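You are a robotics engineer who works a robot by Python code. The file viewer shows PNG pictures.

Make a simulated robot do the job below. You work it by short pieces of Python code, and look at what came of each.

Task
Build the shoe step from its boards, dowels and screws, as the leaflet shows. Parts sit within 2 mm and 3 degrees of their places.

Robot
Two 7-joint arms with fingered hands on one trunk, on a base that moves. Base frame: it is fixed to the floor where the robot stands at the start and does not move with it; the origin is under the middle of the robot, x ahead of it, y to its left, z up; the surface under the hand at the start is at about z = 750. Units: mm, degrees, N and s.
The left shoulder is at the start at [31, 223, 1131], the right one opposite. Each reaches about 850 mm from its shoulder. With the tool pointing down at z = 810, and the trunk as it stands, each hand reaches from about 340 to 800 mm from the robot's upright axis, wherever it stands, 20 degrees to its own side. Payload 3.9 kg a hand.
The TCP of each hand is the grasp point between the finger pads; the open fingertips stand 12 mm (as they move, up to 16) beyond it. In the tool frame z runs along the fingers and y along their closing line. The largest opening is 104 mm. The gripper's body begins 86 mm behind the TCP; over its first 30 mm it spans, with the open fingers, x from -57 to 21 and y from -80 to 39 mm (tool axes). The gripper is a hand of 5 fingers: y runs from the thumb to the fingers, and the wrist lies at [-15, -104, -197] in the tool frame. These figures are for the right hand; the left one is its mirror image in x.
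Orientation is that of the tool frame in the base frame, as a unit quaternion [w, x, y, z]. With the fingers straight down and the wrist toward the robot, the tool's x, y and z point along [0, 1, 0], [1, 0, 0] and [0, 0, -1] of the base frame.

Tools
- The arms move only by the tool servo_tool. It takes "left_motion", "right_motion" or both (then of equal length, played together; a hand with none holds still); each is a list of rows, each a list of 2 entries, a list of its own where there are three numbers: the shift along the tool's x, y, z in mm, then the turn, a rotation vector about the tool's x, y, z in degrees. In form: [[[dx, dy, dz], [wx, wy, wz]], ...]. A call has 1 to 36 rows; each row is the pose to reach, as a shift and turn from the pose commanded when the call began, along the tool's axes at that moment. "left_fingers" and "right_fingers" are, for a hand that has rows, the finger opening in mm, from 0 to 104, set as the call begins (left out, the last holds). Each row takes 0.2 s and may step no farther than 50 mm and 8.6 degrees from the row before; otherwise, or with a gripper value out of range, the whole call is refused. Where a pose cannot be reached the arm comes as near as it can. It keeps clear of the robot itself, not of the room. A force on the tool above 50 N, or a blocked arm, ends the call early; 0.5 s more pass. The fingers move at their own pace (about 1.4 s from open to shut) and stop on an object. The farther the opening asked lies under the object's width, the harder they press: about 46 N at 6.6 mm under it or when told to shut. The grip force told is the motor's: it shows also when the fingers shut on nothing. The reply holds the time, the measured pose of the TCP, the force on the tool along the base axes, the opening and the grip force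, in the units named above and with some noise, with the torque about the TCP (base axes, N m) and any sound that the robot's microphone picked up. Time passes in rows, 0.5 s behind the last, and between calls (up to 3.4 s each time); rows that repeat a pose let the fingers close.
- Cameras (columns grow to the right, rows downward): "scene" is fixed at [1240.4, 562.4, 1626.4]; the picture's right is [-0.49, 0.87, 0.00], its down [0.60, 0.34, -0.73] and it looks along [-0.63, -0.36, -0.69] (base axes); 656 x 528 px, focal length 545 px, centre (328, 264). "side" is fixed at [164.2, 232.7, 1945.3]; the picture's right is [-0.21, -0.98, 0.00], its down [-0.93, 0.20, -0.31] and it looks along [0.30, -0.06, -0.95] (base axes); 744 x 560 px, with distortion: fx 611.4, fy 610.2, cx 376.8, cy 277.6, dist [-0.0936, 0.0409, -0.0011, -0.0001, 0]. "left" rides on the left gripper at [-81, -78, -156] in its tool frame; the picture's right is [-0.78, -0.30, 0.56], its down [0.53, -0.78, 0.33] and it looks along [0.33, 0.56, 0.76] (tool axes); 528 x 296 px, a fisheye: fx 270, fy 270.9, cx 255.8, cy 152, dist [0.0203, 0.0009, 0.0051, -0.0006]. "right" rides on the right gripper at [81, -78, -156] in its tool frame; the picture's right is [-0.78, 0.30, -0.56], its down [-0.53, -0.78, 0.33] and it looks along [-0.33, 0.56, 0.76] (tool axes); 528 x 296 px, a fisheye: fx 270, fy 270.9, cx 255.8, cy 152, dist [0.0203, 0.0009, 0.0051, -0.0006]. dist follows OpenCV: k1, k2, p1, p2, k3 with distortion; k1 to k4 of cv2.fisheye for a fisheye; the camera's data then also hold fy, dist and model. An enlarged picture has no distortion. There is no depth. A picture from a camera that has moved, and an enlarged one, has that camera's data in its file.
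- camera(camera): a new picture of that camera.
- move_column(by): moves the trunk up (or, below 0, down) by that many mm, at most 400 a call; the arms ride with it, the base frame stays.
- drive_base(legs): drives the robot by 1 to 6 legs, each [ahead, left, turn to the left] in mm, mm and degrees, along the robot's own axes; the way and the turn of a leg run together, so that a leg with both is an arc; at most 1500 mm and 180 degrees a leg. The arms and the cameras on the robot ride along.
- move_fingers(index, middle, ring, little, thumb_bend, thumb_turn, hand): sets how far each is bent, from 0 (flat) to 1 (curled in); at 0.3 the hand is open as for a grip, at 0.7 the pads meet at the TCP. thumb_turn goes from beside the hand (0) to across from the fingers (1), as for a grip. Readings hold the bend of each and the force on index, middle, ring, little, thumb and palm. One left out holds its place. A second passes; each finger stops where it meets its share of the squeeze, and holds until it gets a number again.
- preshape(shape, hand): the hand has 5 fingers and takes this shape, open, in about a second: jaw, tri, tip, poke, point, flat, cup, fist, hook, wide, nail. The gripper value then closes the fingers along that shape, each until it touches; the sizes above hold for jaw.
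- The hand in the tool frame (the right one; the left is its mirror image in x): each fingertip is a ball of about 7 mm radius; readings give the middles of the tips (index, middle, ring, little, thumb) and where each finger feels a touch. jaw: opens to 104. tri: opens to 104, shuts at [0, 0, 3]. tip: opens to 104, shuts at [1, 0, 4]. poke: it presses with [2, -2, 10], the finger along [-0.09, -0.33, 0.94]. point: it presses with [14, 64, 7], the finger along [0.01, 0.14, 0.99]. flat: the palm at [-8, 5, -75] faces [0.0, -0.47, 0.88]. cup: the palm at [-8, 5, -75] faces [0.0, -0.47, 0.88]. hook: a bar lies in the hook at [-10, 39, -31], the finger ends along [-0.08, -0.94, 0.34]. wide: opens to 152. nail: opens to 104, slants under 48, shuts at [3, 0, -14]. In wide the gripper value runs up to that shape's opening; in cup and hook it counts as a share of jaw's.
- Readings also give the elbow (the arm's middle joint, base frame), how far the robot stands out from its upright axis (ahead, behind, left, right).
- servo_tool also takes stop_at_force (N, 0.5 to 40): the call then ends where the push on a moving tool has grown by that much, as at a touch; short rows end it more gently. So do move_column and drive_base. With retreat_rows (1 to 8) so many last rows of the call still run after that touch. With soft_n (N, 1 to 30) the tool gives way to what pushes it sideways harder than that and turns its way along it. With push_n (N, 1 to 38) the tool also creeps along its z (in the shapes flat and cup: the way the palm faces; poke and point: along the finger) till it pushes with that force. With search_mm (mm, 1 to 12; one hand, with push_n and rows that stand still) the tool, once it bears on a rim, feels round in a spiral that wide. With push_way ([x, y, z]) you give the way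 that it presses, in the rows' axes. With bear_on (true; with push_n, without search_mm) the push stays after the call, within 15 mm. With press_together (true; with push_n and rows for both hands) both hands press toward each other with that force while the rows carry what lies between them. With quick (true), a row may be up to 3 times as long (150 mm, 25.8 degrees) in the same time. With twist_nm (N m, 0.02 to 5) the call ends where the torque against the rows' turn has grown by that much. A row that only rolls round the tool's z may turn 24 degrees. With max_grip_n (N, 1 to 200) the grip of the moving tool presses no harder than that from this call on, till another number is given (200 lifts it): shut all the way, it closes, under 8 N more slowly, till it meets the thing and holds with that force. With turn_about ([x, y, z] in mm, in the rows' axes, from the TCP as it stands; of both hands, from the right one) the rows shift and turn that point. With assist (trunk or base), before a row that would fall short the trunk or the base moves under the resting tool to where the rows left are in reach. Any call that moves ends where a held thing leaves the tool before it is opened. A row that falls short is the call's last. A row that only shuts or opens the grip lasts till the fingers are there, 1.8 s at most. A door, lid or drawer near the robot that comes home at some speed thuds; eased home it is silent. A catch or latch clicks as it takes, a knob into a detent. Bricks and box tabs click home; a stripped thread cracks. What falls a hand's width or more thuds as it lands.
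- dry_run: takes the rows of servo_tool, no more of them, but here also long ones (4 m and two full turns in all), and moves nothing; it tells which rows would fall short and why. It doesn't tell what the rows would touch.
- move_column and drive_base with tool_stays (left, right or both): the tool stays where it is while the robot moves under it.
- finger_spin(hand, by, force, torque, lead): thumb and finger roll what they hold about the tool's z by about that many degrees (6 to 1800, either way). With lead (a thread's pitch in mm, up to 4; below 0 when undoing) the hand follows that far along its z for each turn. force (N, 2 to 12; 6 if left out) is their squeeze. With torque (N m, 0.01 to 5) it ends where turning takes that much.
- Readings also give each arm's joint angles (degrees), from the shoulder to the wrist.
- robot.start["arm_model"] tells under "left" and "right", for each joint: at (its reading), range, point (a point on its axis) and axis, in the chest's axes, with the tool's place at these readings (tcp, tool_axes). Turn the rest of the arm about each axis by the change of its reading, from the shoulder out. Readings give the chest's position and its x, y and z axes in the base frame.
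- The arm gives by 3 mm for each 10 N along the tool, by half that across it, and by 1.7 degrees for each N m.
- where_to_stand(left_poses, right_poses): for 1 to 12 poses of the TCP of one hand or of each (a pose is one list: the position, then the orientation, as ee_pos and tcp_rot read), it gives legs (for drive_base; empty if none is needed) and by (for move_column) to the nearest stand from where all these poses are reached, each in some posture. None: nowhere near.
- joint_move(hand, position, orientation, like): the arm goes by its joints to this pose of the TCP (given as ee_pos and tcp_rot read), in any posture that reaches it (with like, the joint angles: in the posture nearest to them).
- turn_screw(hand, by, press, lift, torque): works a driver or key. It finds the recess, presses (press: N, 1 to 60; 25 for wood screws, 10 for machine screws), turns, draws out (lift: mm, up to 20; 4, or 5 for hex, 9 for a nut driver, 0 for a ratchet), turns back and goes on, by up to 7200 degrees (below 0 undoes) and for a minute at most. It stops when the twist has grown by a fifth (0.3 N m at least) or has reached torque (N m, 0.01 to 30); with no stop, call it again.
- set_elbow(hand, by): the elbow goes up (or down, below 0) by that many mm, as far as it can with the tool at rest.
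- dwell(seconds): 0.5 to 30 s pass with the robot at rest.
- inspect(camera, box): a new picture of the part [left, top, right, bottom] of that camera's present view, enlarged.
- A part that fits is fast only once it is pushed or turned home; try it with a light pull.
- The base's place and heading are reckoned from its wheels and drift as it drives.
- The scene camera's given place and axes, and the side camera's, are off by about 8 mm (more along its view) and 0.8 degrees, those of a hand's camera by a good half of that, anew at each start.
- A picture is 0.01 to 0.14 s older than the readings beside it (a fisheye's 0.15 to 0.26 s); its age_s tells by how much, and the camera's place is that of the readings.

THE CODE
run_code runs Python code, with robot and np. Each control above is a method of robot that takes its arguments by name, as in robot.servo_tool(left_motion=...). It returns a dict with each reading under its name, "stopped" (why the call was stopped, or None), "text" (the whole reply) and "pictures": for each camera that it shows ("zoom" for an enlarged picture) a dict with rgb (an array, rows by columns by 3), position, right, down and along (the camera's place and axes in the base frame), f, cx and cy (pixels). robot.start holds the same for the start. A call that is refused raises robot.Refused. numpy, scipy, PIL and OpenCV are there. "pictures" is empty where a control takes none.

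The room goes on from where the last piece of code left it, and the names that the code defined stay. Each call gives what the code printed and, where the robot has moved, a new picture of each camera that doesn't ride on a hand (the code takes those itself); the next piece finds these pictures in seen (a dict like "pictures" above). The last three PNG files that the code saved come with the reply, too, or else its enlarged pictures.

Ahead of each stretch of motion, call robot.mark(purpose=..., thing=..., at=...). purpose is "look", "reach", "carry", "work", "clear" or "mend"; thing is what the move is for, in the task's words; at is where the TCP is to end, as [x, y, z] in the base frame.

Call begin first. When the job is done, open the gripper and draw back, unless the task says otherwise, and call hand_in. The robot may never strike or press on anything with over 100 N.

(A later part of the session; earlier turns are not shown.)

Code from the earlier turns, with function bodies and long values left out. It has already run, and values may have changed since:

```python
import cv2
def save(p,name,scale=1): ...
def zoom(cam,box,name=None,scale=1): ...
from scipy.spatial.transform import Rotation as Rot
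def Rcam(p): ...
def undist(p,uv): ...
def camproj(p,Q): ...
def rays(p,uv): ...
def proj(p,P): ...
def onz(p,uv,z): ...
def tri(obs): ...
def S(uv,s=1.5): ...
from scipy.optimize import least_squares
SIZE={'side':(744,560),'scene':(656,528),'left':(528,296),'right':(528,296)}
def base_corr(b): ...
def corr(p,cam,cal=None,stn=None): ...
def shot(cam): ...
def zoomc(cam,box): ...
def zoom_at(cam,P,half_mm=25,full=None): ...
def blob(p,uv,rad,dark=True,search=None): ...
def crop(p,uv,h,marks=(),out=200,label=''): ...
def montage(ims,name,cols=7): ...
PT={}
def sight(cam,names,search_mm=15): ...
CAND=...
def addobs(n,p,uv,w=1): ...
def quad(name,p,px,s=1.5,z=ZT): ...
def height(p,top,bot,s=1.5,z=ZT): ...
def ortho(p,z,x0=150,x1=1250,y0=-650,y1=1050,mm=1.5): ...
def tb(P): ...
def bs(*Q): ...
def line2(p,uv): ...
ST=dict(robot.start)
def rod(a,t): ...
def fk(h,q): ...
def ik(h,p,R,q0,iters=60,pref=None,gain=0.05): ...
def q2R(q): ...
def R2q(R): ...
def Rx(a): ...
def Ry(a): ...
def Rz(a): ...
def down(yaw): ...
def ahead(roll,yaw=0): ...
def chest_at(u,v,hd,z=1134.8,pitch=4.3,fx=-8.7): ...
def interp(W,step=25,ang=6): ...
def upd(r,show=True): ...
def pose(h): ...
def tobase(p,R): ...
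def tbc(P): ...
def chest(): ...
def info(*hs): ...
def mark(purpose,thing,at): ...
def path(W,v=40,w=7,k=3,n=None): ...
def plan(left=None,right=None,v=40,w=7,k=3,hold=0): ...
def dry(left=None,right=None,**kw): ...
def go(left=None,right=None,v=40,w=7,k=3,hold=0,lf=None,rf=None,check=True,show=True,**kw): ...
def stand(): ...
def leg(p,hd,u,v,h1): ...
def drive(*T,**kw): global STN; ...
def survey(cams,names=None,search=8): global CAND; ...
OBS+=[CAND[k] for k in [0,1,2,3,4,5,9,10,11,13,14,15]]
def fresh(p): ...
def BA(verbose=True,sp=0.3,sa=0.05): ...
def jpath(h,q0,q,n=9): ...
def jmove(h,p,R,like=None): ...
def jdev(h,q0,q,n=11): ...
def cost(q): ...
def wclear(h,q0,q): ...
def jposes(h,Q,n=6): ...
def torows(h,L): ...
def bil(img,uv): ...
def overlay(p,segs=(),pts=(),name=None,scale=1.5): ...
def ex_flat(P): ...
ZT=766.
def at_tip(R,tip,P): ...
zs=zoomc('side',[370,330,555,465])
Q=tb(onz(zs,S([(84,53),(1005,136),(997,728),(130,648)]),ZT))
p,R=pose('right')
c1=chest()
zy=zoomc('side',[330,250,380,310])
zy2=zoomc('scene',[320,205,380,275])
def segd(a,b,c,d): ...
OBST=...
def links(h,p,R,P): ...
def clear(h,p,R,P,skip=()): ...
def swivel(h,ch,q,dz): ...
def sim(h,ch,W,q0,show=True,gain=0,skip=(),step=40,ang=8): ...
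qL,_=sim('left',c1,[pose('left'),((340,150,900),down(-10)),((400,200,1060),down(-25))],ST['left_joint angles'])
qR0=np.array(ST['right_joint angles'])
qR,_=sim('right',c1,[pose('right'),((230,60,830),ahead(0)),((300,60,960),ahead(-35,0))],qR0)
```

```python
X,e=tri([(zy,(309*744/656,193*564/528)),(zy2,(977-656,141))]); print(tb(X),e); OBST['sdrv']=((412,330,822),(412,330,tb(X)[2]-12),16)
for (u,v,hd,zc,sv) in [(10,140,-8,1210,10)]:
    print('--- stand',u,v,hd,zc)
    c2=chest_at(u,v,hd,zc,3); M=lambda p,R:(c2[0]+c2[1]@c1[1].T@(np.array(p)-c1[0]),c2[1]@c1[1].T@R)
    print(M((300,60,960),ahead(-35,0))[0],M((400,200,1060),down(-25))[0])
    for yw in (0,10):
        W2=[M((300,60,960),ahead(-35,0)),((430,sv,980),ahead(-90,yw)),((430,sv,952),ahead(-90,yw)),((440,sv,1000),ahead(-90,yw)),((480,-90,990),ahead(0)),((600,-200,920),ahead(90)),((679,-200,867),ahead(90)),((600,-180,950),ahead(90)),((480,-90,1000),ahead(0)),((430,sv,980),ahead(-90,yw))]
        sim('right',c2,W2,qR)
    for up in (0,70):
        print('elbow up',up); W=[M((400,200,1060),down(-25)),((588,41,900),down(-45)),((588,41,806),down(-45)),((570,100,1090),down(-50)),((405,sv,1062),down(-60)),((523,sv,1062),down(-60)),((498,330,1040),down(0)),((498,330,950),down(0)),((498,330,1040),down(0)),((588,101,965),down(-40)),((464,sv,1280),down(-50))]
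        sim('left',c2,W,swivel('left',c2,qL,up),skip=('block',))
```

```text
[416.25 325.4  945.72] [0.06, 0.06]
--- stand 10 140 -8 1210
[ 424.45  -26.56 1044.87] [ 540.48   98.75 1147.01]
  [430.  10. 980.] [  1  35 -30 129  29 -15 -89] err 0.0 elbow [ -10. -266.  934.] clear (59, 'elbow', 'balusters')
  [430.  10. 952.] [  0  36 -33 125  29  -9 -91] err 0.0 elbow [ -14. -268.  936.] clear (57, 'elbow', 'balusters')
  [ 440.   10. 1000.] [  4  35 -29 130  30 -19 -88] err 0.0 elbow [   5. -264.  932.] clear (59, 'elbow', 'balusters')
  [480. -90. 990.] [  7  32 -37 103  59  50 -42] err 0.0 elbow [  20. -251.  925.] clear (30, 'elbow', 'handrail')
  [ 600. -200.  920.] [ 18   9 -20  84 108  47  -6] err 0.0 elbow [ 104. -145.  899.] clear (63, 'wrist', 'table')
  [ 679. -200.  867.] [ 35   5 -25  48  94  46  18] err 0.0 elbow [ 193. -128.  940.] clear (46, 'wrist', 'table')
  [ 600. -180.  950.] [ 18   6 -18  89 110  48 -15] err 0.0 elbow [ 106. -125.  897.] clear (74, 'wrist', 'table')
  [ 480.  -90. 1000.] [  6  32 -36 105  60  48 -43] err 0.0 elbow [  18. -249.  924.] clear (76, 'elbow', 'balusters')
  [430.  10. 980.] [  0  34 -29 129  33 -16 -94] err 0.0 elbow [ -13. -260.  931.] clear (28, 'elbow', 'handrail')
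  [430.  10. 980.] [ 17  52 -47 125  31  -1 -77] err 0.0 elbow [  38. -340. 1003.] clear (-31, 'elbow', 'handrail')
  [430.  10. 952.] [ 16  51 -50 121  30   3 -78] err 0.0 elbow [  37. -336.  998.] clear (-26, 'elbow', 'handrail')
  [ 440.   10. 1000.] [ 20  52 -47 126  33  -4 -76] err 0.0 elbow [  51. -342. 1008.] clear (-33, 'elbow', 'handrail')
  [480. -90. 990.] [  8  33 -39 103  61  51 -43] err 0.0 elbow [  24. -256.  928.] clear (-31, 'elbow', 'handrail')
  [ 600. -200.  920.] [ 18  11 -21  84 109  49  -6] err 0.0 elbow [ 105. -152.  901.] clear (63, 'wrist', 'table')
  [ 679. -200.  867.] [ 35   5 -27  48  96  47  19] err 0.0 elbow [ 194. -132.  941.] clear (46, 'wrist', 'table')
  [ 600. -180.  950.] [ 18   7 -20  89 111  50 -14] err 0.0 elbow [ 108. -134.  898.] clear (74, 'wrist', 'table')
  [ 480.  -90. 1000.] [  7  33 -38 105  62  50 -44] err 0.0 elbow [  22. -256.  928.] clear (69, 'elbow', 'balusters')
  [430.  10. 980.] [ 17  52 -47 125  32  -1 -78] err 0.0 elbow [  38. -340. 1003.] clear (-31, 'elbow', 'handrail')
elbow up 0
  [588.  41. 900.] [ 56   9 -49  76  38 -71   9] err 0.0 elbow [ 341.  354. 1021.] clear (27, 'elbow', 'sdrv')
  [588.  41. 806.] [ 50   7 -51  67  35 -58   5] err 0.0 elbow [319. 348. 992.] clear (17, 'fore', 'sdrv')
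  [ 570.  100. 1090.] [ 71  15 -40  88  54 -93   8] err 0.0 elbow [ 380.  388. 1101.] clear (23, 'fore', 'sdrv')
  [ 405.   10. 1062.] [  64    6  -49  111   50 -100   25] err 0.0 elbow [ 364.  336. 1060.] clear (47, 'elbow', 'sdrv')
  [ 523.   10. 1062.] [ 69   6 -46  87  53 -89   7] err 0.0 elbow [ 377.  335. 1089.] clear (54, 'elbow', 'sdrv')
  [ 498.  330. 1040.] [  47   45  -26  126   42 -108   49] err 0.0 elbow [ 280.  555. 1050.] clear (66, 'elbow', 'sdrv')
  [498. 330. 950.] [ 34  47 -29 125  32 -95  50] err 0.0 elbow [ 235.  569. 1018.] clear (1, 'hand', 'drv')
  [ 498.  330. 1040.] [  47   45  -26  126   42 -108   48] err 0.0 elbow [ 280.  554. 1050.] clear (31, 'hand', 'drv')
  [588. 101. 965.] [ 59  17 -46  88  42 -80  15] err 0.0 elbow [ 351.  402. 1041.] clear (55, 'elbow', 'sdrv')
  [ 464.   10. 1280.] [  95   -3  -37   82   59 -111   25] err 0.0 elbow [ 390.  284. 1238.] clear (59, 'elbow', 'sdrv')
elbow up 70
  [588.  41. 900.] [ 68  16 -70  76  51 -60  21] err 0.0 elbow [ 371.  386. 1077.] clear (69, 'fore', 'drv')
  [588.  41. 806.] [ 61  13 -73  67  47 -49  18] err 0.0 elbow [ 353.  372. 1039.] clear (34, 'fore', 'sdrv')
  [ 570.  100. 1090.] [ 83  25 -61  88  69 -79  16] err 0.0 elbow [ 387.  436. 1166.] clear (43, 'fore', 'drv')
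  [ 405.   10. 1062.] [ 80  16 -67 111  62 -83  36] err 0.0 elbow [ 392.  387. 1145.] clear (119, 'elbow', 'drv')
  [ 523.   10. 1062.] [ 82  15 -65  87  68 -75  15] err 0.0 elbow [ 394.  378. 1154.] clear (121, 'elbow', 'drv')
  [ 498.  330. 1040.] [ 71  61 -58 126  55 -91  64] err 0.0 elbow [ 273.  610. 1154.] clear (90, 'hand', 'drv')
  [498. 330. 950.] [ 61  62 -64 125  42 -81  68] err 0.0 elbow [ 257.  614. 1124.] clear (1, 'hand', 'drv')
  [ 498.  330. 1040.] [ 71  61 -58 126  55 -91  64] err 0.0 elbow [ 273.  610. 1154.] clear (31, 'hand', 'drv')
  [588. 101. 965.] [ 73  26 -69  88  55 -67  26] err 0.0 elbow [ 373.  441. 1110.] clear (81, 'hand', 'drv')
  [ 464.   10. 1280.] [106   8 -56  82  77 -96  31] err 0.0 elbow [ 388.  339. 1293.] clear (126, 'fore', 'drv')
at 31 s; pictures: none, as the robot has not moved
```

```python
pl_,Rl_=pose('left'); pr_,Rr_=pose('right')
mark('carry','shelf board',pr_+[5,0,30])
go(left=[(pl_+[8,0,50],Rl_),((370,170,900),down(-20)),((430,170,930),down(-37))],right=[(pr_+[5,0,30],Rr_)],v=25,k=3,hold=1,lf=40)
# a model-based edge fit for boards
def box_edges(d):
    h=np.array(d)/2; E=[]
    for k in range(3):
        i,j=(k+1)%3,(k+2)%3
        for si in(-1,1):
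            for sj in(-1,1):
                c=np.zeros(3); c[i]=si*h[i]; c[j]=sj*h[j]; e=np.zeros(3); e[k]=h[k]; n1=np.zeros(3); n1[i]=si; n2=np.zeros(3); n2[j]=sj
                E.append((c-e,c+e,n1,n2))
    return E
def woody(c): 
    c=np.asarray(c,float); return (c[...,0]>1.12*c[...,1])&(c[...,1]>1.08*c[...,2])&(c[...,0]<2.3*c[...,1])&(c[...,0]>28)
def hits_box(o,P,d,c,R):
    a=(o-c)@R; b=(P-c)@R-a; h=np.array(d)/2-0.3
    with np.errstate(all='ignore'): t1=(-h-a)/b; t2=(h-a)/b
    lo=np.minimum(t1,t2).max(1); hi=np.maximum(t1,t2).min(1); return (lo<hi)&(lo<0.998)&(hi>0)
def edge_meas(p,parts,c,R,wmm,step=5,thr=6,occl=()):
    o=tb(p['position']); img=cv2.GaussianBlur(p['rgb'].astype(np.float32),(0,0),0.8); H,W=img.shape[:2]; out=[]
    for (d,c0,R0) in parts:
        for a_,b_,n1,n2 in box_edges(d):
            n=int(np.linalg.norm(b_-a_)/step)+2; Xo=c0+(a_+np.linspace(0,1,n+2)[1:-1,None]*(b_-a_))@R0.T; X=c+Xo@R.T
            v=o-X.mean(0); v/=np.linalg.norm(v); f1=v@(R@R0@n1); f2=v@(R@R0@n2)
            if max(f1,f2)<0.03: continue
            sil=min(f1,f2)<0.03
            if abs(min(f1,f2))<0.06: continue
            ok=((bs(X)-p['position'])@Rcam(p))[:,2]>20
            for (d2,c2,R2) in parts: ok&=~hits_box(o,X,d2,c+R@c2,R@R2)
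            for (d2,c2,R2) in occl: ok&=~hits_box(o,X,d2,c2,R2)
            uv=proj(p,bs(X)); t=proj(p,bs(X+(R@R0@(b_-a_))/np.linalg.norm(b_-a_)))-uv; t/=np.linalg.norm(t,axis=1)[:,None]+1e-9; nn=np.c_[-t[:,1],t[:,0]]
            inn=proj(p,bs(X-R@R0@(n2 if f1>f2 else n1)))-uv; nn*=-np.sign((inn*nn).sum(1))[:,None]
            k=p['f']/np.linalg.norm(X-o,axis=1).mean(); w=max(2.5,wmm*k)
            ok&=(uv[:,0]>4)&(uv[:,0]<W-5)&(uv[:,1]>4)&(uv[:,1]<H-5)
            if ok.sum()<2: continue
            s=np.arange(-w-4,w+4.01,0.5); G=uv[ok,None]+nn[ok,None]*s[None,:,None]
            col=(bil(img,G)+bil(img,G+1.5*t[ok,None])+bil(img,G-1.5*t[ok,None]))/3
            g=np.zeros(col.shape[:2]); g[:,2:-2]=np.linalg.norm(col[:,4:]-col[:,:-4],axis=2)
            wi=np.zeros(g.shape,bool); wi[:,5:]=woody(col[:,:-5]); wo=np.zeros(g.shape,bool); wo[:,:-5]=woody(col[:,5:])
            sc=g*wi*(np.where(wo,0.5,1) if sil else wo)*(np.abs(s)<=w)
            for m,(Xi,ui,ni) in enumerate(zip(Xo[ok],uv[ok],nn[ok])):
                j=np.argmax(sc[m])
                if g[m,j]<thr or sc[m,j]<=0 or not(g[m,j]>=g[m,j-1] and g[m,j]>=g[m,j+1]): continue
                den=g[m,j-1]-2*g[m,j]+g[m,j+1]; ds=0.25*(g[m,j-1]-g[m,j+1])/den if den<0 else 0
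                out.append((Xi,ui+ni*(s[j]+ds),ni,k))
    return out
def fit_box(pics,parts,c,R,wins=(6,3,1.5,1),prior=(20,5),dof=None,name=None,show=True,occl=(),pts=()):
    c=np.array(c,float); c00,R00=c.copy(),R.copy(); dof=np.ones(6) if dof is None else np.array(dof,float)
    for w in wins:
        M=[edge_meas(p,parts,c,R,w,occl=occl) for p in pics]; A=[[np.array(z) for z in zip(*m)] if m else None for m in M]
        def res(x,pri=True):
            x=x*dof; Rn=Rot.from_rotvec(np.radians(x[3:])).as_matrix()@R; r=[]
            for p,a_ in zip(pics,A):
                if a_: r.append(((proj(p,bs(c+x[:3]+a_[0]@Rn.T))-a_[1])*a_[2]).sum(1)/a_[3])
            if not pri: return r
            for p,uv,Xo in pts: r.append(4*(proj(p,bs(c+x[:3]+Rn@Xo))[0]-uv)*np.linalg.norm(tb(p['position'])-c)/p['f'])
            return np.r_[np.concatenate(r),0.3*(c+x[:3]-c00)/prior[0],0.3*np.degrees(Rot.from_matrix(Rn@R00.T).as_rotvec())/prior[1]]
        s=least_squares(res,np.zeros(6),loss='cauchy',f_scale=max(0.2,w/4)); rr=res(s.x,False); x=s.x*dof; c=c+x[:3]; R=Rot.from_rotvec(np.radians(x[3:])).as_matrix()@R
    if show: print('fit c',c.round(2),'axes',R.T.round(4).tolist(),'n/med',[(len(r),round(float(np.median(np.abs(r))),2)) for r in rr])
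    if name:
        ims=[]
        for p,m in zip(pics,M):
            im=overlay(p,[(c+R@(c0+R0@a_),c+R@(c0+R0@b_)) for d,c0,R0 in parts for a_,b_,_,_ in box_edges(d)],scale=1.2)
            for q in m: cv2.circle(im,tuple(int(round(z)) for z in (q[1]+0.5)*1.2-0.5),2,(255,0,0),-1)
            cv=np.zeros((680,895,3),np.uint8); cv[:im.shape[0],:im.shape[1]]=im[:680,:895]; ims.append(cv)
        montage(ims,name,2)
    return c,R
def zoom_on(cam,pts,pad=8):
    f=shot(cam); X=bs(np.array(pts,float)); X=X[((X-f['position'])@Rcam(f))[:,2]>10]; uv=proj(f,X); W,H=SIZE[cam]
    lo=np.clip(uv.min(0)-pad,0,[W-20,H-20]); hi=np.clip(uv.max(0)+pad,lo+20,[W,H]); return zoomc(cam,[*lo,*hi])
def corners(parts,c,R): return np.array([c+R@(c0+R0@e[k]) for d,c0,R0 in parts for e in box_edges(d)[:4] for k in(0,1)])
I3=np.eye(3); O3=np.zeros(3)
SHELF=[((187.6,303,16),O3,I3)]
c0=np.array([246.5,113.6,758])+[5,0,30]; R0=Rz(-1.55)
pics=[zoom_on(c,corners(SHELF,c0,R0)) for c in('side','scene')]+[zoomc('left',[200,0,496,296]),zoomc('right',[60,0,356,296])]
cS,RS=fit_box(pics,SHELF,c0,R0,wins=(8,5,3,1.5),name='a.png')
```

```text
t=34.2  {'right_touch': [[6.0, 6.5, 3.5], [-11.4, 5.1, 3.2], [-27.0, 4.1, -0.4], [-42.2, 4.8, -13.3], [1.1, -9.8, 2.4]], "left joints allow a turn about the tool's z of": [90.0, -140.0], "right joints allow a turn about the tool's z of": [60.0, -180.0]}
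left p [430.7 168.7 929.1] z [-0. -0. -1.] y [ 0.8 -0.6 -0. ] F [0.1 1.  0.8] M [ 0.02 -0.01  0.01] gap 38.3 grip 0.0 ff [0.0, 0.1, 0.0, 0.0, 0.0, 0.0] q [70, 18, -55, 89, 51, -80, 20] elb [ 196.  474. 1006.]
right p [217.3  62.2 786.5] z [ 1. -0. -0.] y [0. 0. 1.] F [-0.2  0.2 -6.4] M [-0.29  0.23  0.  ] gap 3.8 grip 46.4 ff [21.2, 10.3, 4.9, 4.1, 46.9, 0.0] q [-12, 18, -43, 90, 38, 74, -42] elb [-171. -141.  821.]
fit c [253.21 116.3  784.51] axes [[0.9967, -0.0681, -0.0451], [0.0686, 0.9976, 0.0082], [0.0445, -0.0112, 0.9989]] n/med [(176, 0.09), (169, 0.19), (12, 1.74), (85, 0.34)]
at 34 s; pictures: scene, side, a.png
```

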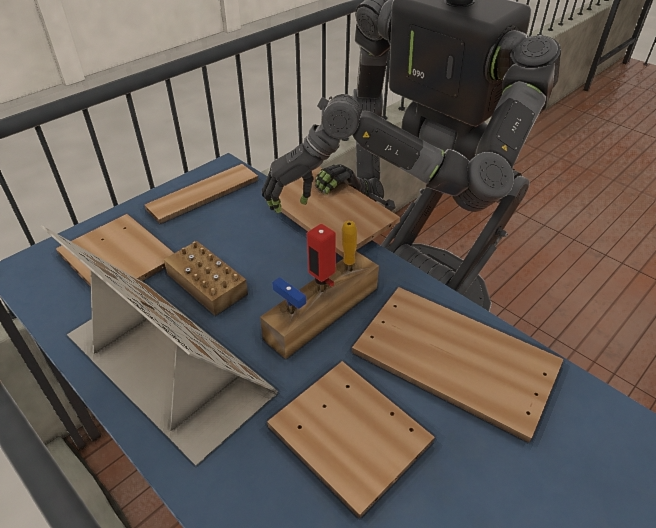

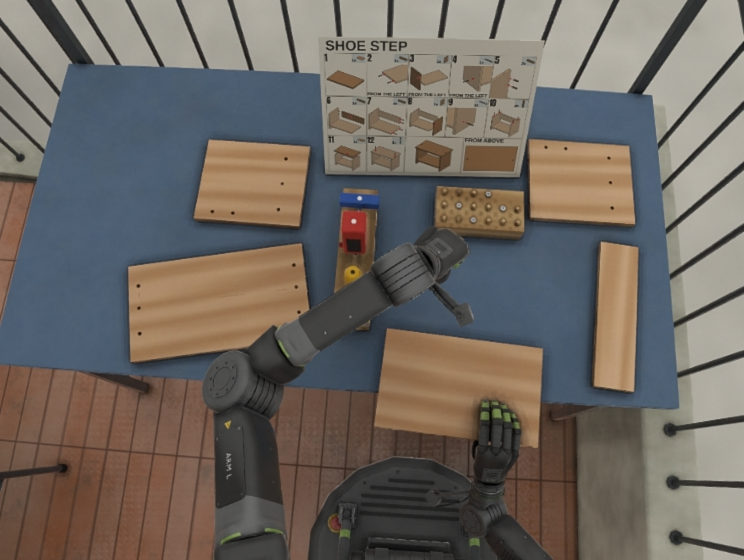

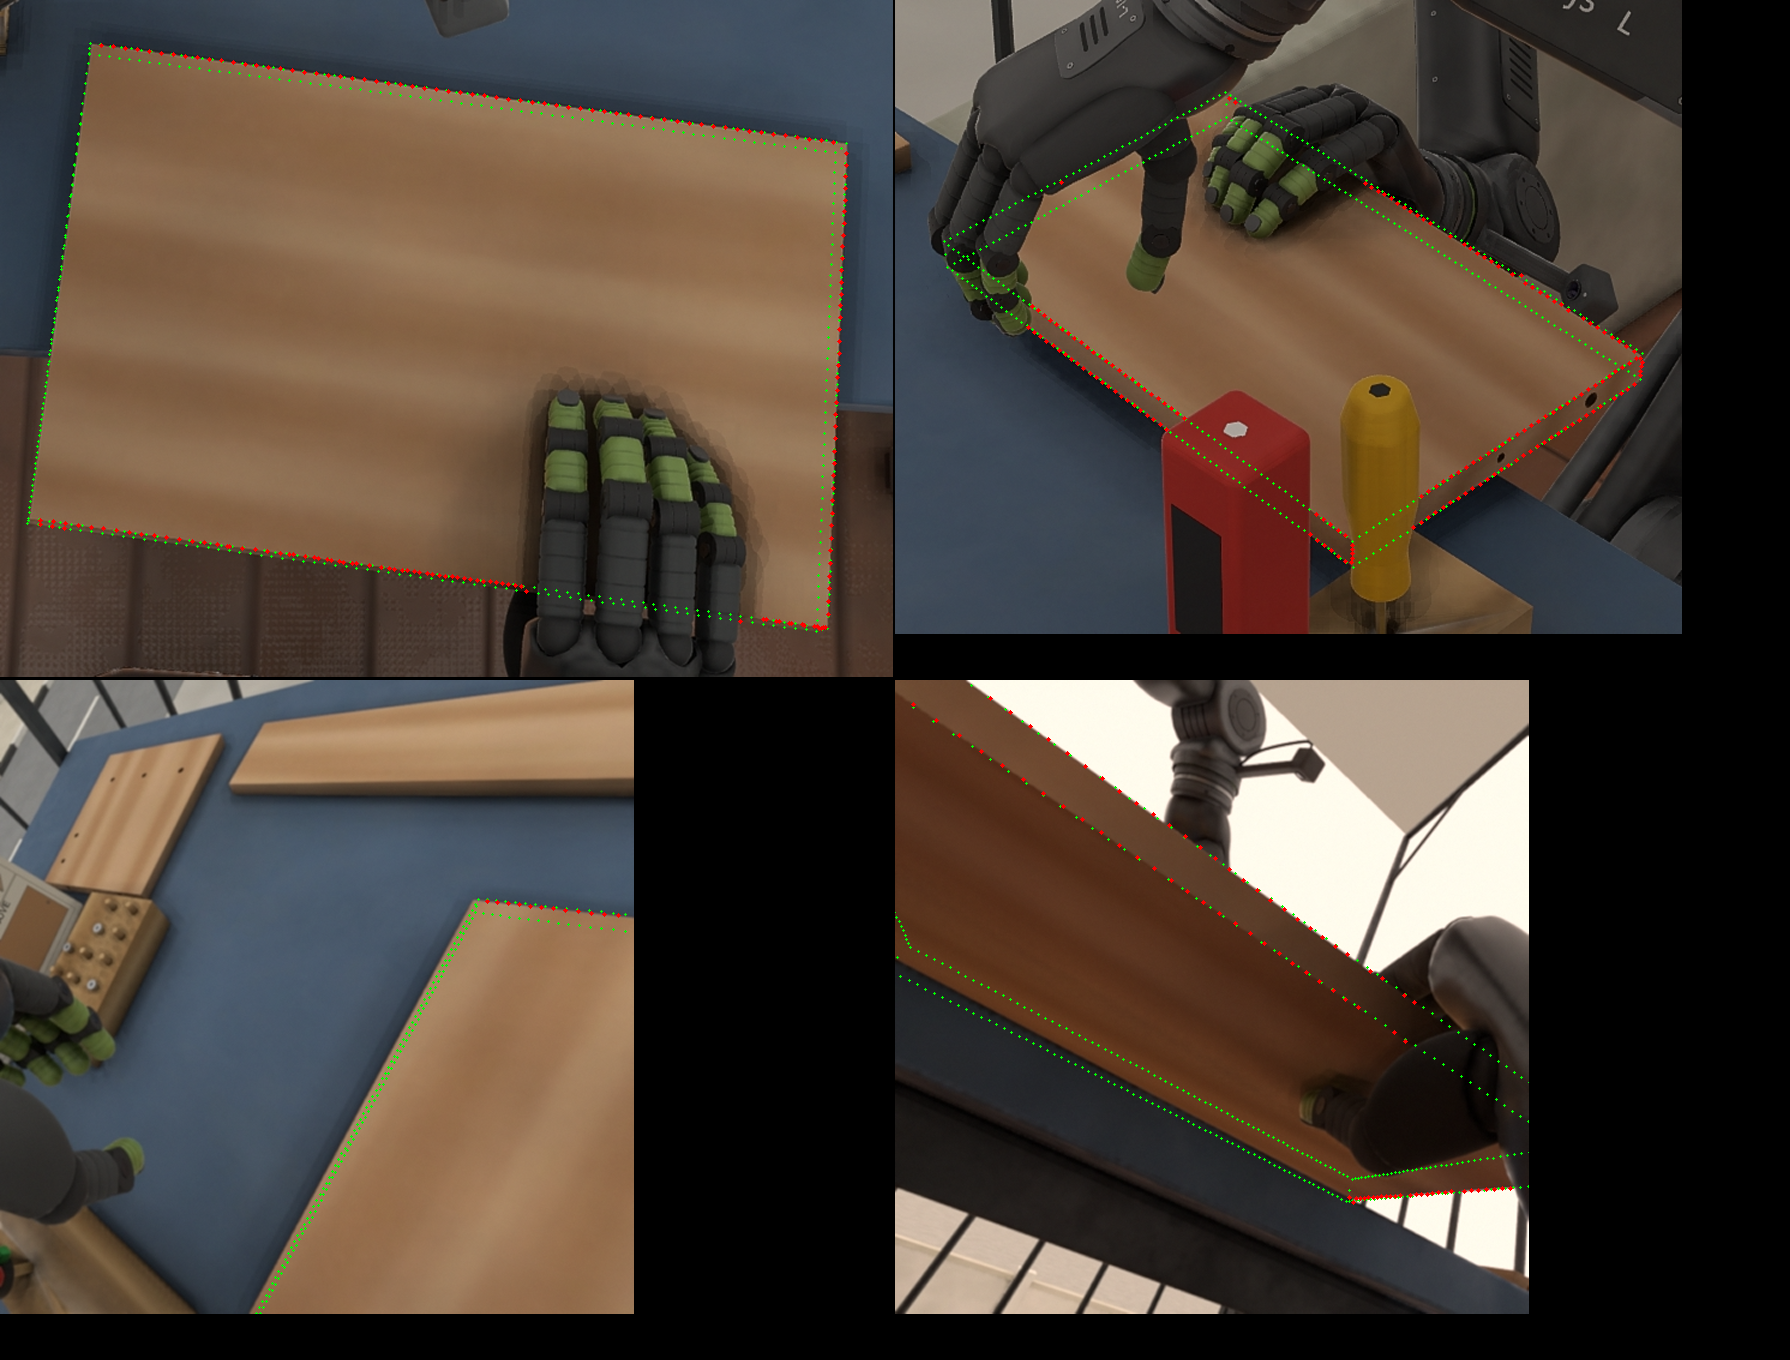

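```python
BOXES={}
_clear0=clear
def clear(h,p,R,P,skip=()):
    m=_clear0(h,p,R,P,skip); out=[m]
    for ln,(a_,b_,r) in links(h,p,R,P).items():
        for on,(d,c,Rb) in BOXES.items():
            if on in skip or (on,ln) in skip: continue
            Q=(np.linspace(a_,b_,9)-c)@Rb; out.append((round(float(np.linalg.norm(np.maximum(0,np.abs(Q)-np.array(d)/2),axis=1).min()-r)),ln,on))
    return min(out)
def inhand(h,c,R):
    p,Rh=pose(h); return Rh.T@(c-p),Rh.T@R
def hand_for(G,c,R): Rh=R@G[1].T; return np.array(c,float)-Rh@G[0],Rh
def obj_at(G,p,Rh): return p+Rh@G[0],Rh@G[1]
GS=inhand('right',cS,RS); print(GS)
SV=-15; cUp=np.array([440,SV,750+151.5]); RUp=Rx(-90)
BOXES['shelf']=(SHELF[0][0],cUp,RUp)
qL=np.array(ST['left_joint angles']); qR=np.array(ST['right_joint angles']); c1=chest()
for (u,v,hd,zc) in [(10,150,-8,1210)]:
    c2=chest_at(u,v,hd,zc,3); M=lambda p,R:(c2[0]+c2[1]@c1[1].T@(np.array(p)-c1[0]),c2[1]@c1[1].T@R)
    print(M(*pose('right'))[0],M(*pose('left'))[0])
    pU,RU=hand_for(GS,cUp,RUp); print(pU,RU.T)
    sim('right',c2,[M(*pose('right')),((380,-10,940),ahead(-30)),(pU+[0,0,25],RU),(pU,RU),(pU+[10,0,40],RU),((480,-90,990),ahead(0)),((600,-200,920),ahead(90)),((679,-200,867),ahead(90))],qR,skip=('shelf',))
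    for up in (70,):
        W=[M(*pose('left')),((588,71,900),down(-52)),((588,71,806),down(-52)),((618,71,806),down(-52)),((570,100,1090),down(-52)),((381,SV,1075),down(-60)),((500,SV,1075),down(-60))]
        sim('left',c2,W,swivel('left',c2,qL,up),skip=('block',))
```

```text
(array([54.12, -1.71, 35.8 ]), array([[-0.07,  1.  , -0.02],
       [-0.04,  0.01,  1.  ],
       [ 1.  ,  0.07,  0.04]]))
[346.07  -3.67 869.84] [ 568.76   72.99 1017.29]
[407.82 -14.   957.87] [[-0.07 -0.02 -1.  ]
 [-0.04  1.   -0.01]
 [ 1.    0.04 -0.07]]
  [380. -10. 940.] [-10  34 -38 111  35  44 -56] err 0.0 elbow [ -61. -239.  932.] clear (18, 'wrist', 'table')
  [408. -14. 983.] [  1  50 -30 133  27 -11 -75] err 0.0 elbow [ -16. -319.  990.] clear (-8, 'elbow', 'handrail')
  [408. -14. 958.] [  0  50 -33 129  26  -7 -77] err 0.0 elbow [ -20. -316.  986.] clear (-4, 'elbow', 'handrail')
  [418. -14. 998.] [  4  50 -31 133  29 -14 -74] err 0.0 elbow [  -3. -321.  991.] clear (-10, 'elbow', 'handrail')
  [480. -90. 990.] [  4  30 -33 103  55  47 -38] err 0.0 elbow [  10. -233.  920.] clear (-8, 'elbow', 'handrail')
  [ 600. -200.  920.] [ 17   7 -15  83 106  43  -8] err 0.0 elbow [ 101. -123.  896.] clear (63, 'wrist', 'table')
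  [ 679. -200.  867.] [ 34   4 -21  48  90  44  19] err 0.0 elbow [ 192. -116.  938.] clear (46, 'wrist', 'table')
  [588.  71. 900.] [ 74  21 -79  77  64 -53  13] err 0.0 elbow [ 379.  422. 1107.] clear (59, 'hand', 'shelf')
  [588.  71. 806.] [ 66  17 -82  67  61 -43   9] err 0.0 elbow [ 364.  405. 1065.] clear (21, 'fore', 'drv')
  [618.  71. 806.] [ 67  14 -81  57  68 -42   0] err 0.0 elbow [ 369.  383. 1070.] clear (21, 'fore', 'drv')
  [ 570.  100. 1090.] [ 91  26 -72  87  77 -71  16] err 0.0 elbow [ 388.  452. 1202.] clear (37, 'fore', 'drv')
  [ 381.  -15. 1075.] [ 92  12 -77 109  67 -76  45] err 0.0 elbow [ 399.  373. 1205.] clear (60, 'hand', 'shelf')
  [ 500.  -15. 1075.] [ 91  12 -76  87  73 -69  23] err 0.0 elbow [ 399.  371. 1201.] clear (60, 'hand', 'shelf')
at 34 s; pictures: none, as the robot has not moved
```

```python
mark('carry','shelf board',(405,0,958))
upd(robot.move_column(by=75)); info(); print(chest())
pr_,Rr_=pose('right')
go(right=[((232,55,950),ahead(-15,-3))],v=22,w=5,k=3)
def refit(h,G,parts,cams=('side','scene'),name='a.png',**kw):
    c,R=obj_at(G,*pose(h)); pics=[zoom_on(k,corners(parts,c,R)) for k in cams]
    c,R=fit_box(pics,parts,c,R,name=name,**{'wins':(10,6,3,1.5),**kw}); G2=inhand(h,c,R)
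    print('in hand',G2[0].round(1),'moved',(G2[0]-G[0]).round(1),'turned',np.degrees(Rot.from_matrix(G2[1]@G[1].T).as_rotvec()).round(2)); return c,R,G2
cS,RS,GS=refit('right',GS,SHELF)
```

```text
t=35.7  {'right_touch': [[6.4, 6.1, 3.9], [-10.7, 5.2, 3.6], [-28.0, 4.9, 0.8], [-43.6, 6.8, -13.0], [0.0, -10.0, 2.1]]}
left p [ 430.9  169.8 1004.2] z [ 0.  0. -1.] y [ 0.8 -0.6  0. ] F [-1.1 -0.5  0.2] M [ 0.02  0.01 -0.01] gap 38.3 grip 0.1 ff [0.0, 0.0, 0.0, 0.1, 0.0, 0.0] q [62, 12, -46, 85, 45, -83, 12] elb [ 177.  444. 1065.]
right p [216.9  62.  862.2] z [ 1.   -0.01 -0.01] y [0.01 0.   1.  ] F [ 0.5  0.5 -6.1] M [-0.34  0.25 -0.01] gap 4.2 grip 46.3 ff [22.8, 10.0, 4.5, 3.7, 47.3, 0.0] q [-20, 7, -27, 88, 21, 66, -29] elb [-215.  -87.  896.]
(array([-154.1 ,  168.88, 1209.1 ]), array([[ 1.  ,  0.  ,  0.02],
       [-0.  ,  1.  , -0.  ],
       [-0.02,  0.  ,  1.  ]]))
t=37.5  {'right_touch': [[6.0, 6.4, 3.5], [-11.0, 4.6, 4.5], [-28.1, 4.7, 0.5], [-43.1, 6.0, -12.2], [0.9, -9.7, 3.5]], "right joints allow a turn about the tool's z of": [30.0, -120.0]}
right p [231.9  56.5 950.9] z [ 1.   -0.05 -0.  ] y [0.01 0.25 0.97] F [-0.8  0.1 -6.2] M [-0.3   0.26  0.  ] gap 4.2 grip 45.8 ff [23.0, 9.5, 4.5, 3.8, 46.9, 0.0] q [-23, 13, -27, 110, 24, 47, -48] elb [-230. -119.  905.]
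fit c [268.17 106.24 933.34] axes [[0.9948, -0.0989, -0.0231], [0.0902, 0.965, -0.2463], [0.0467, 0.2429, 0.9689]] n/med [(184, 0.08), (236, 0.11)]
in hand [54.2 -3.9 33.8] moved [ 0.1 -2.2 -2. ] turned [-0.54  1.36 -0.34]
at 37 s; pictures: scene, side, a.png
```

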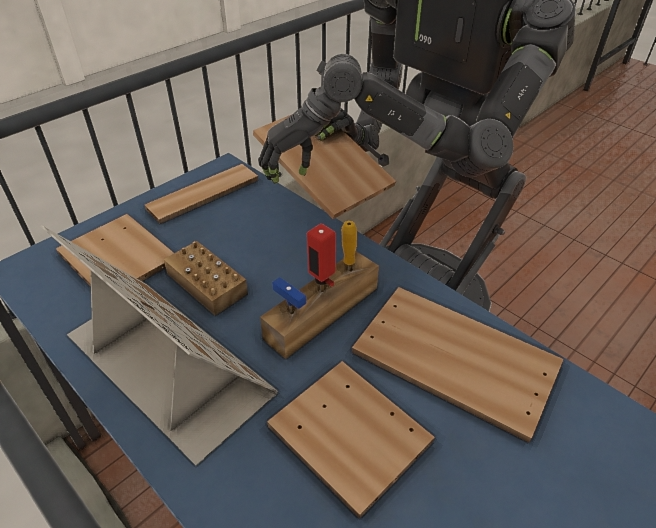

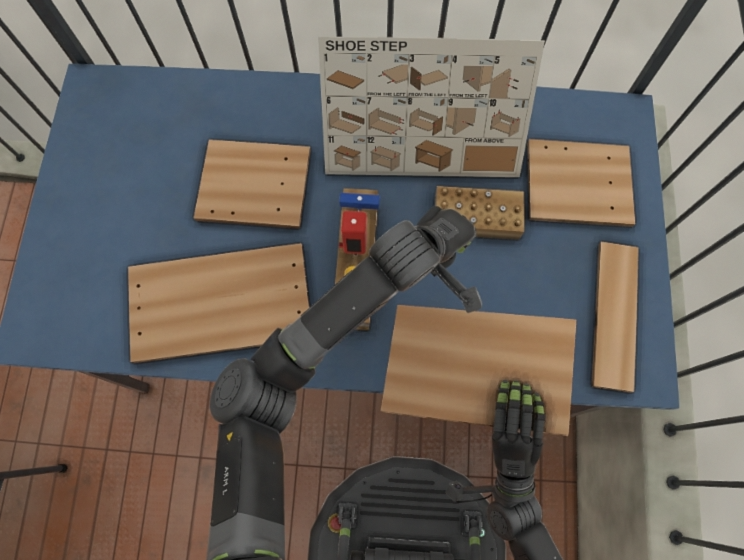

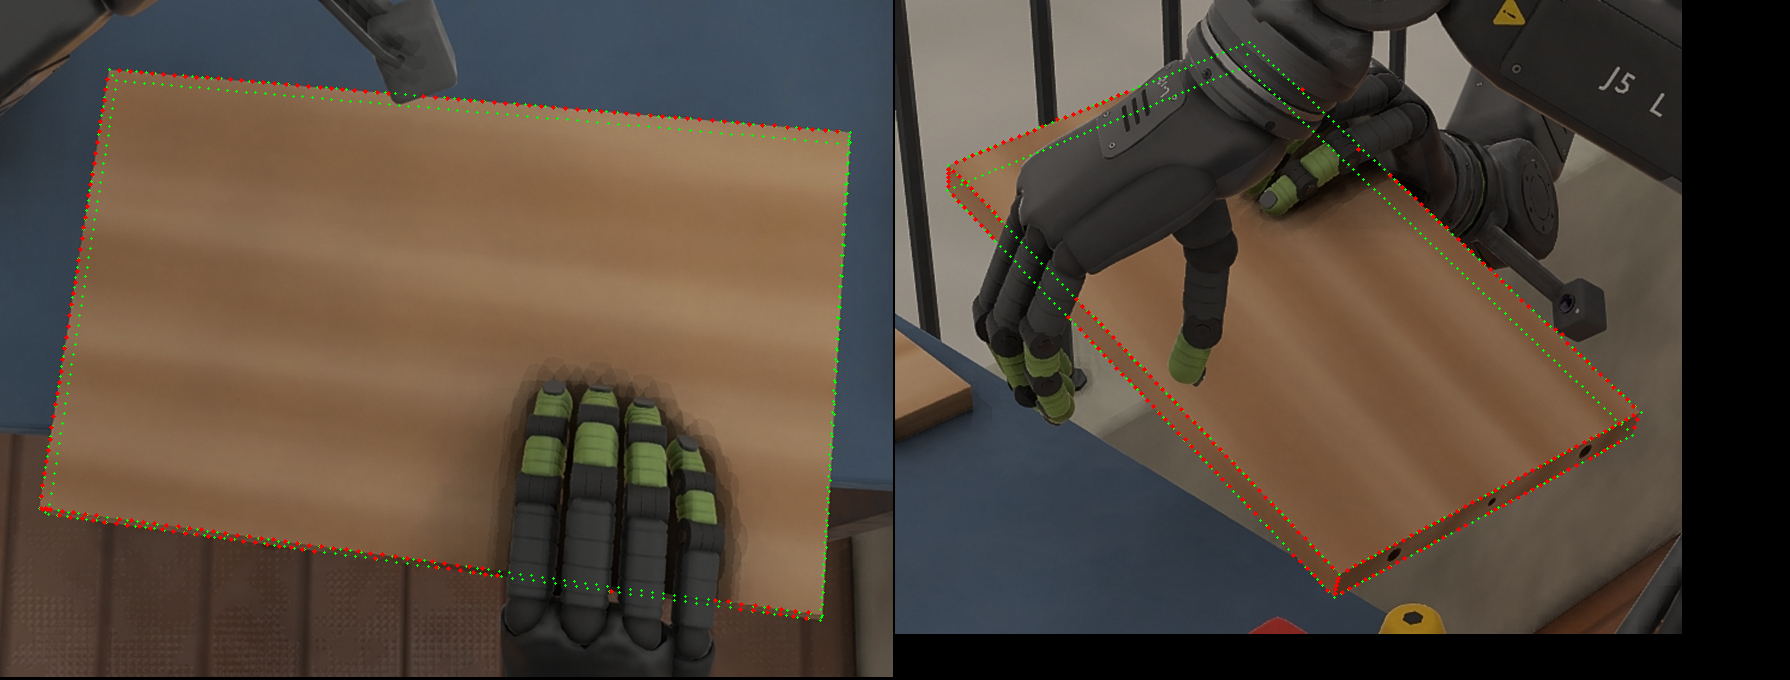

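```python
drive((20,165,-8))
upd(robot.set_elbow(hand='left',by=75)); info()
survey(['left'],None,10)
```

```text
t=39.2  {'right_touch': [[6.2, 5.9, 4.1], [-11.7, 4.6, 4.1], [-27.8, 6.2, -0.7], [-42.2, 6.4, -11.9], [0.6, -10.9, 3.0]]}
legs [[150.9, 6.6, -7.9]] stand (array([ 19.78, 163.19]), np.float64(-7.891161941978381))
t=40.3  {'right_touch': [[6.0, 5.9, 4.5], [-10.9, 4.4, 4.2], [-28.0, 5.1, 0.3], [-42.5, 6.4, -11.5], [0.1, -11.5, 3.0]]}
left p [ 574.3   89.1 1003.6] z [-0.  0. -1.] y [ 0.71 -0.71 -0.  ] F [-0.5  0.1  0. ] M [-0.01 -0.    0.01] gap 38.3 grip 0.2 ff [0.1, 0.0, 0.0, 0.1, 0.0, 0.1] q [76, 20, -68, 84, 60, -70, 23] elb [ 379.  436. 1132.]
right p [360.9   3.9 949.6] z [ 0.98 -0.18  0.  ] y [0.05 0.25 0.97] F [-0.6  1.1 -6.6] M [-0.25  0.27 -0.01] gap 4.1 grip 45.9 ff [22.9, 9.5, 4.6, 4.1, 47.2, 0.1] q [-23, 13, -26, 111, 24, 46, -48] elb [-118. -108.  907.]
at 40 s; pictures: scene, side, a.png
```

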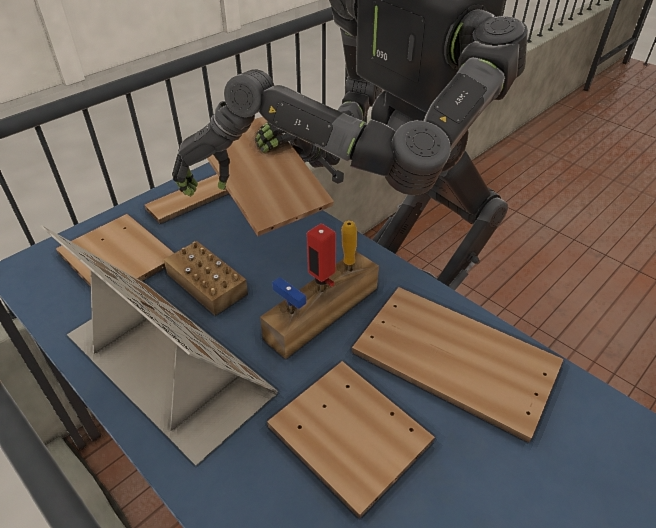

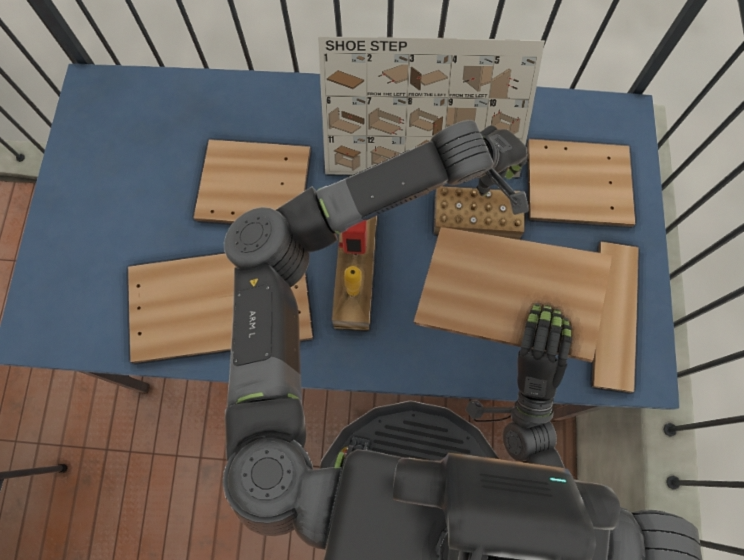

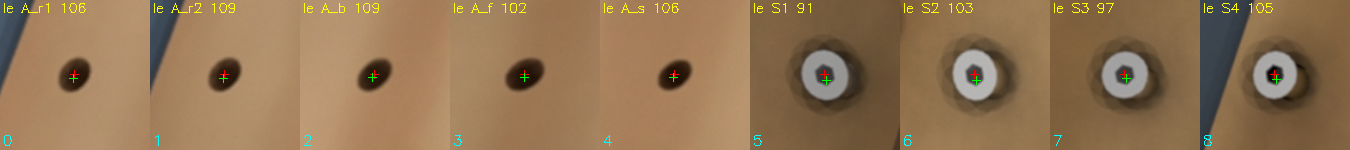

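```python
OBS+=CAND; BA()
cS,RS,GS=refit('right',GS,SHELF,name=None)
def on_plane(p,uv,P0,n):
    o=tb(p['position']); d=tb(rays(p,uv)); return o+d*(((P0-o)@n)/(d@n))[:,None]
def find_hole(cam,P,n,rad=4,search=4,full=None,dark=True):
    p=zoom_at(cam,bs(P),25,full)
    if p is None: return None
    uv=proj(p,bs(P))[0]; k=p['f']/((bs(P)-p['position'])@Rcam(p))[2]; v=tb(p['position'])-P; v/=np.linalg.norm(v)
    b=blob(p,uv,rad*k*max(0.45,abs(v@n))**0.5,dark,search*k)
    return dict(P=on_plane(p,b[0],P,n)[0],p=p,uv=b[0],r=b[1]/k/abs(v@n)**0.5,im=crop(p,b[0],14*k,[(b[0],(255,0,0)),(uv,(0,255,0))],200,cam))
ims=[]
for x in(-60,0,60):
    f=find_hole('scene',cS+RS@np.array([x,151.5,0]),RS[:,1],4 if x else 2.5); print(RS.T@(f['P']-cS),f['r']); ims.append(f['im'])
montage(ims,'a.png')
RUp=Rz(-10)@Rx(-90); cUp=np.array([440,-8,901.5]); BOXES['shelf']=(SHELF[0][0],cUp,RUp)
pU,RU=hand_for(GS,cUp,RUp); print(pU)
WU=[((385,0,975),ahead(-50,-11)),(pU+[0,0,22],RU)]
sim('right',chest(),[pose('right')]+WU+[(pU,RU)],ST['right_joint angles'],skip=('shelf',))
for p,R,_ in interp([pose('right')]+WU,40,12):
    C=corners(SHELF,*obj_at(GS,p,R)); print(C.min(0).round(0),C.max(0).round(0))
dry(right=WU,v=20,w=5)
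for n in['S1','S2','S3','S4']: print(tb(PT[n]))
```

```text
side [ 2.73  3.38  4.25 -0.38  0.09 -0.05] rms 0.04
scene [ 2.83  6.75 -1.53  0.2   0.62  0.17] rms 0.03
left [ 0.01 -7.8  10.21  0.19 -0.68 -0.03] rms 0.04
right [-2.93  1.27 -0.06 -0.39  0.14 -0.38] rms 0.06
stands {1: array([0.53, 6.31, 0.16]), 2: array([-0.92,  7.21,  0.27])} cost 20
worst [('right', 'A_r2', 37, 0.09), ('side', 'A_r1', 5, 0.09), ('right', 'A_s', 71, 0.09), ('left', 'A_f', 77, 0.08)]
   ('left', 0, 466.1, 116.6, 1145.3) [-0.09  0.03  0.03 -0.04 -0.03 -0.04]
   ('right', 0, 373.1, -144.3, 1192.8) [-0.13 -0.28 -1.01  0.06  0.    0.01]
   ('left', 0, 483.9, -99.8, 1085.3) [ 0.1  -0.7   0.3   0.07  0.03  0.02]
   ('left', 1, 358.3, -37.6, 1085.1) [ 0.07  0.62 -0.13 -0.05  0.05  0.  ]
   ('right', 1, 239.1, -48.8, 1193.5) [ 0.09  0.29  1.   -0.07 -0.   -0.02]
   ('left', 2, 469.1, -47.0, 1159.2) [-0.08 -0.04 -0.11  0.01 -0.06  0.02]
fit c [403.89  49.52 934.2 ] axes [[0.9746, -0.2229, -0.0216], [0.2105, 0.9449, -0.2506], [0.0763, 0.2397, 0.9679]] n/med [(197, 0.12), (211, 0.09)]
in hand [54.8 -1.3 35.3] moved [0.6 2.6 1.5] turned [-0.07  0.45  0.03]
[-59.82 151.5   -0.15] 3.9471589413531016
[  0.04 151.5   -0.08] 2.4409809664154234
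[ 59.87 151.5   -0.07] 3.969454368236806
[407.25  -1.56 957.53]
  [385.   0. 975.] [-21  21 -21 123  16  18 -62] err 0.0 elbow [-110. -155.  913.] clear (80, 'wrist', 'table')
  [407.  -2. 980.] [ -8  36 -25 134   9 -19 -70] err 0.0 elbow [ -50. -239.  937.] clear (85, 'elbow', 'handrail')
  [407.  -2. 958.] [-10  35 -26 130   8 -14 -71] err 0.0 elbow [ -57. -235.  936.] clear (90, 'elbow', 'handrail')
[ 289. -114.  857.] [ 534.  201. 1008.]
[ 299. -107.  832.] [ 539.  179. 1031.]
[310. -97. 811.] [ 543.  150. 1053.]
[319. -83. 792.] [ 541.  121. 1063.]
[328. -67. 779.] [ 538.   88. 1070.]
[337. -50. 772.] [ 536.   53. 1074.]
[346. -32. 772.] [ 534.   16. 1075.]
dry 18 rows: ['every row is in reach']
[587.71  99.86 805.1 ]
[617.67 129.73 805.07]
[617.54  39.91 805.05]
[647.57  69.84 805.11]
at 40 s; pictures: scene, side, a.png
```

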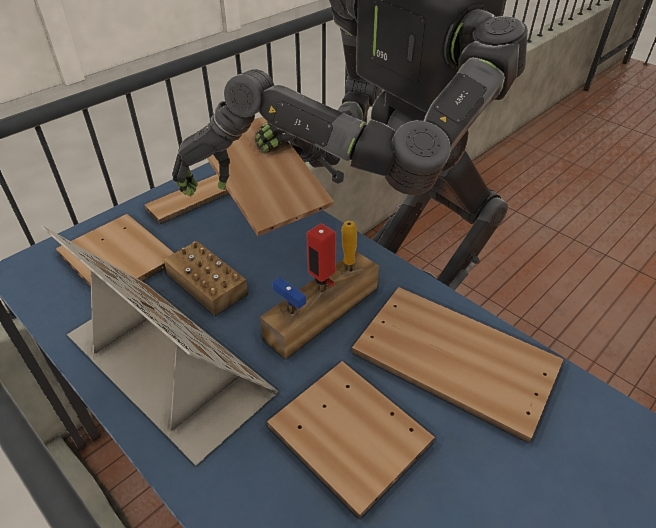

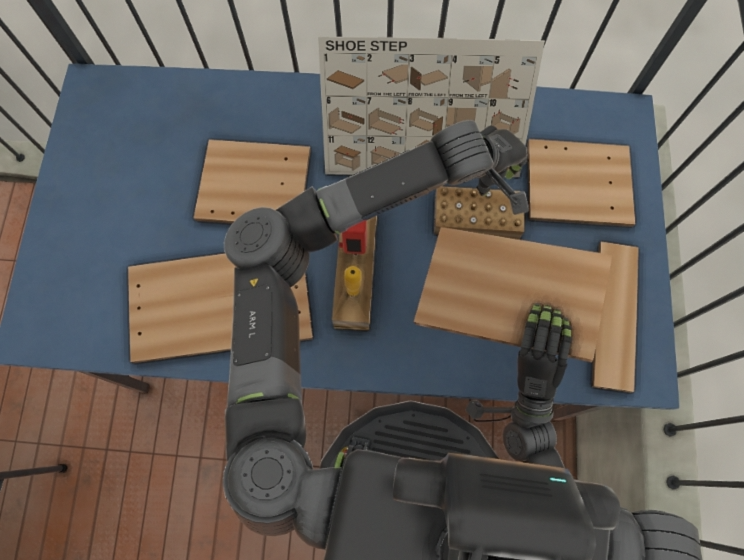

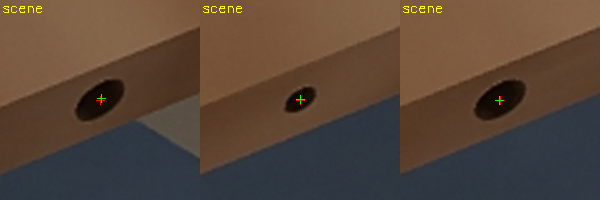

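```python
mark('carry','shelf board',pU)
go(right=WU,v=20,w=5,hold=1)
cS,RS,GS=refit('right',GS,SHELF,cams=('side','scene','left'))
```

```text
t=44.6  {'right_touch': [[6.2, 7.0, 3.8], [-9.8, 5.1, 4.6], [-26.1, 2.4, 0.2], [-40.8, 1.3, -13.9], [1.7, -9.2, 3.8]], "right joints allow a turn about the tool's z of": [110.0, -140.0]}
right p [406.5  -1.2 980.4] z [ 0.99 -0.14 -0.04] y [ 0.14  0.99 -0.01] F [-0.4  0.2 -6.6] M [-0.02  0.15  0.03] gap 4.2 grip 45.9 ff [28.5, 8.3, 3.3, 1.4, 42.7, 0.1] q [-8, 36, -26, 134, 7, -19, -68] elb [ -47. -242.  938.]
fit c [435.98   0.46 922.59] axes [[0.9843, -0.1502, -0.0923], [-0.0715, 0.1383, -0.9878], [0.1612, 0.9789, 0.1254]] n/med [(254, 0.21), (203, 0.18), (141, 0.44)]
in hand [56.6  6.3 31.1] moved [ 1.8  7.6 -4.2] turned [-1.32  5.    7.32]
at 45 s; pictures: scene, side, a.png
```

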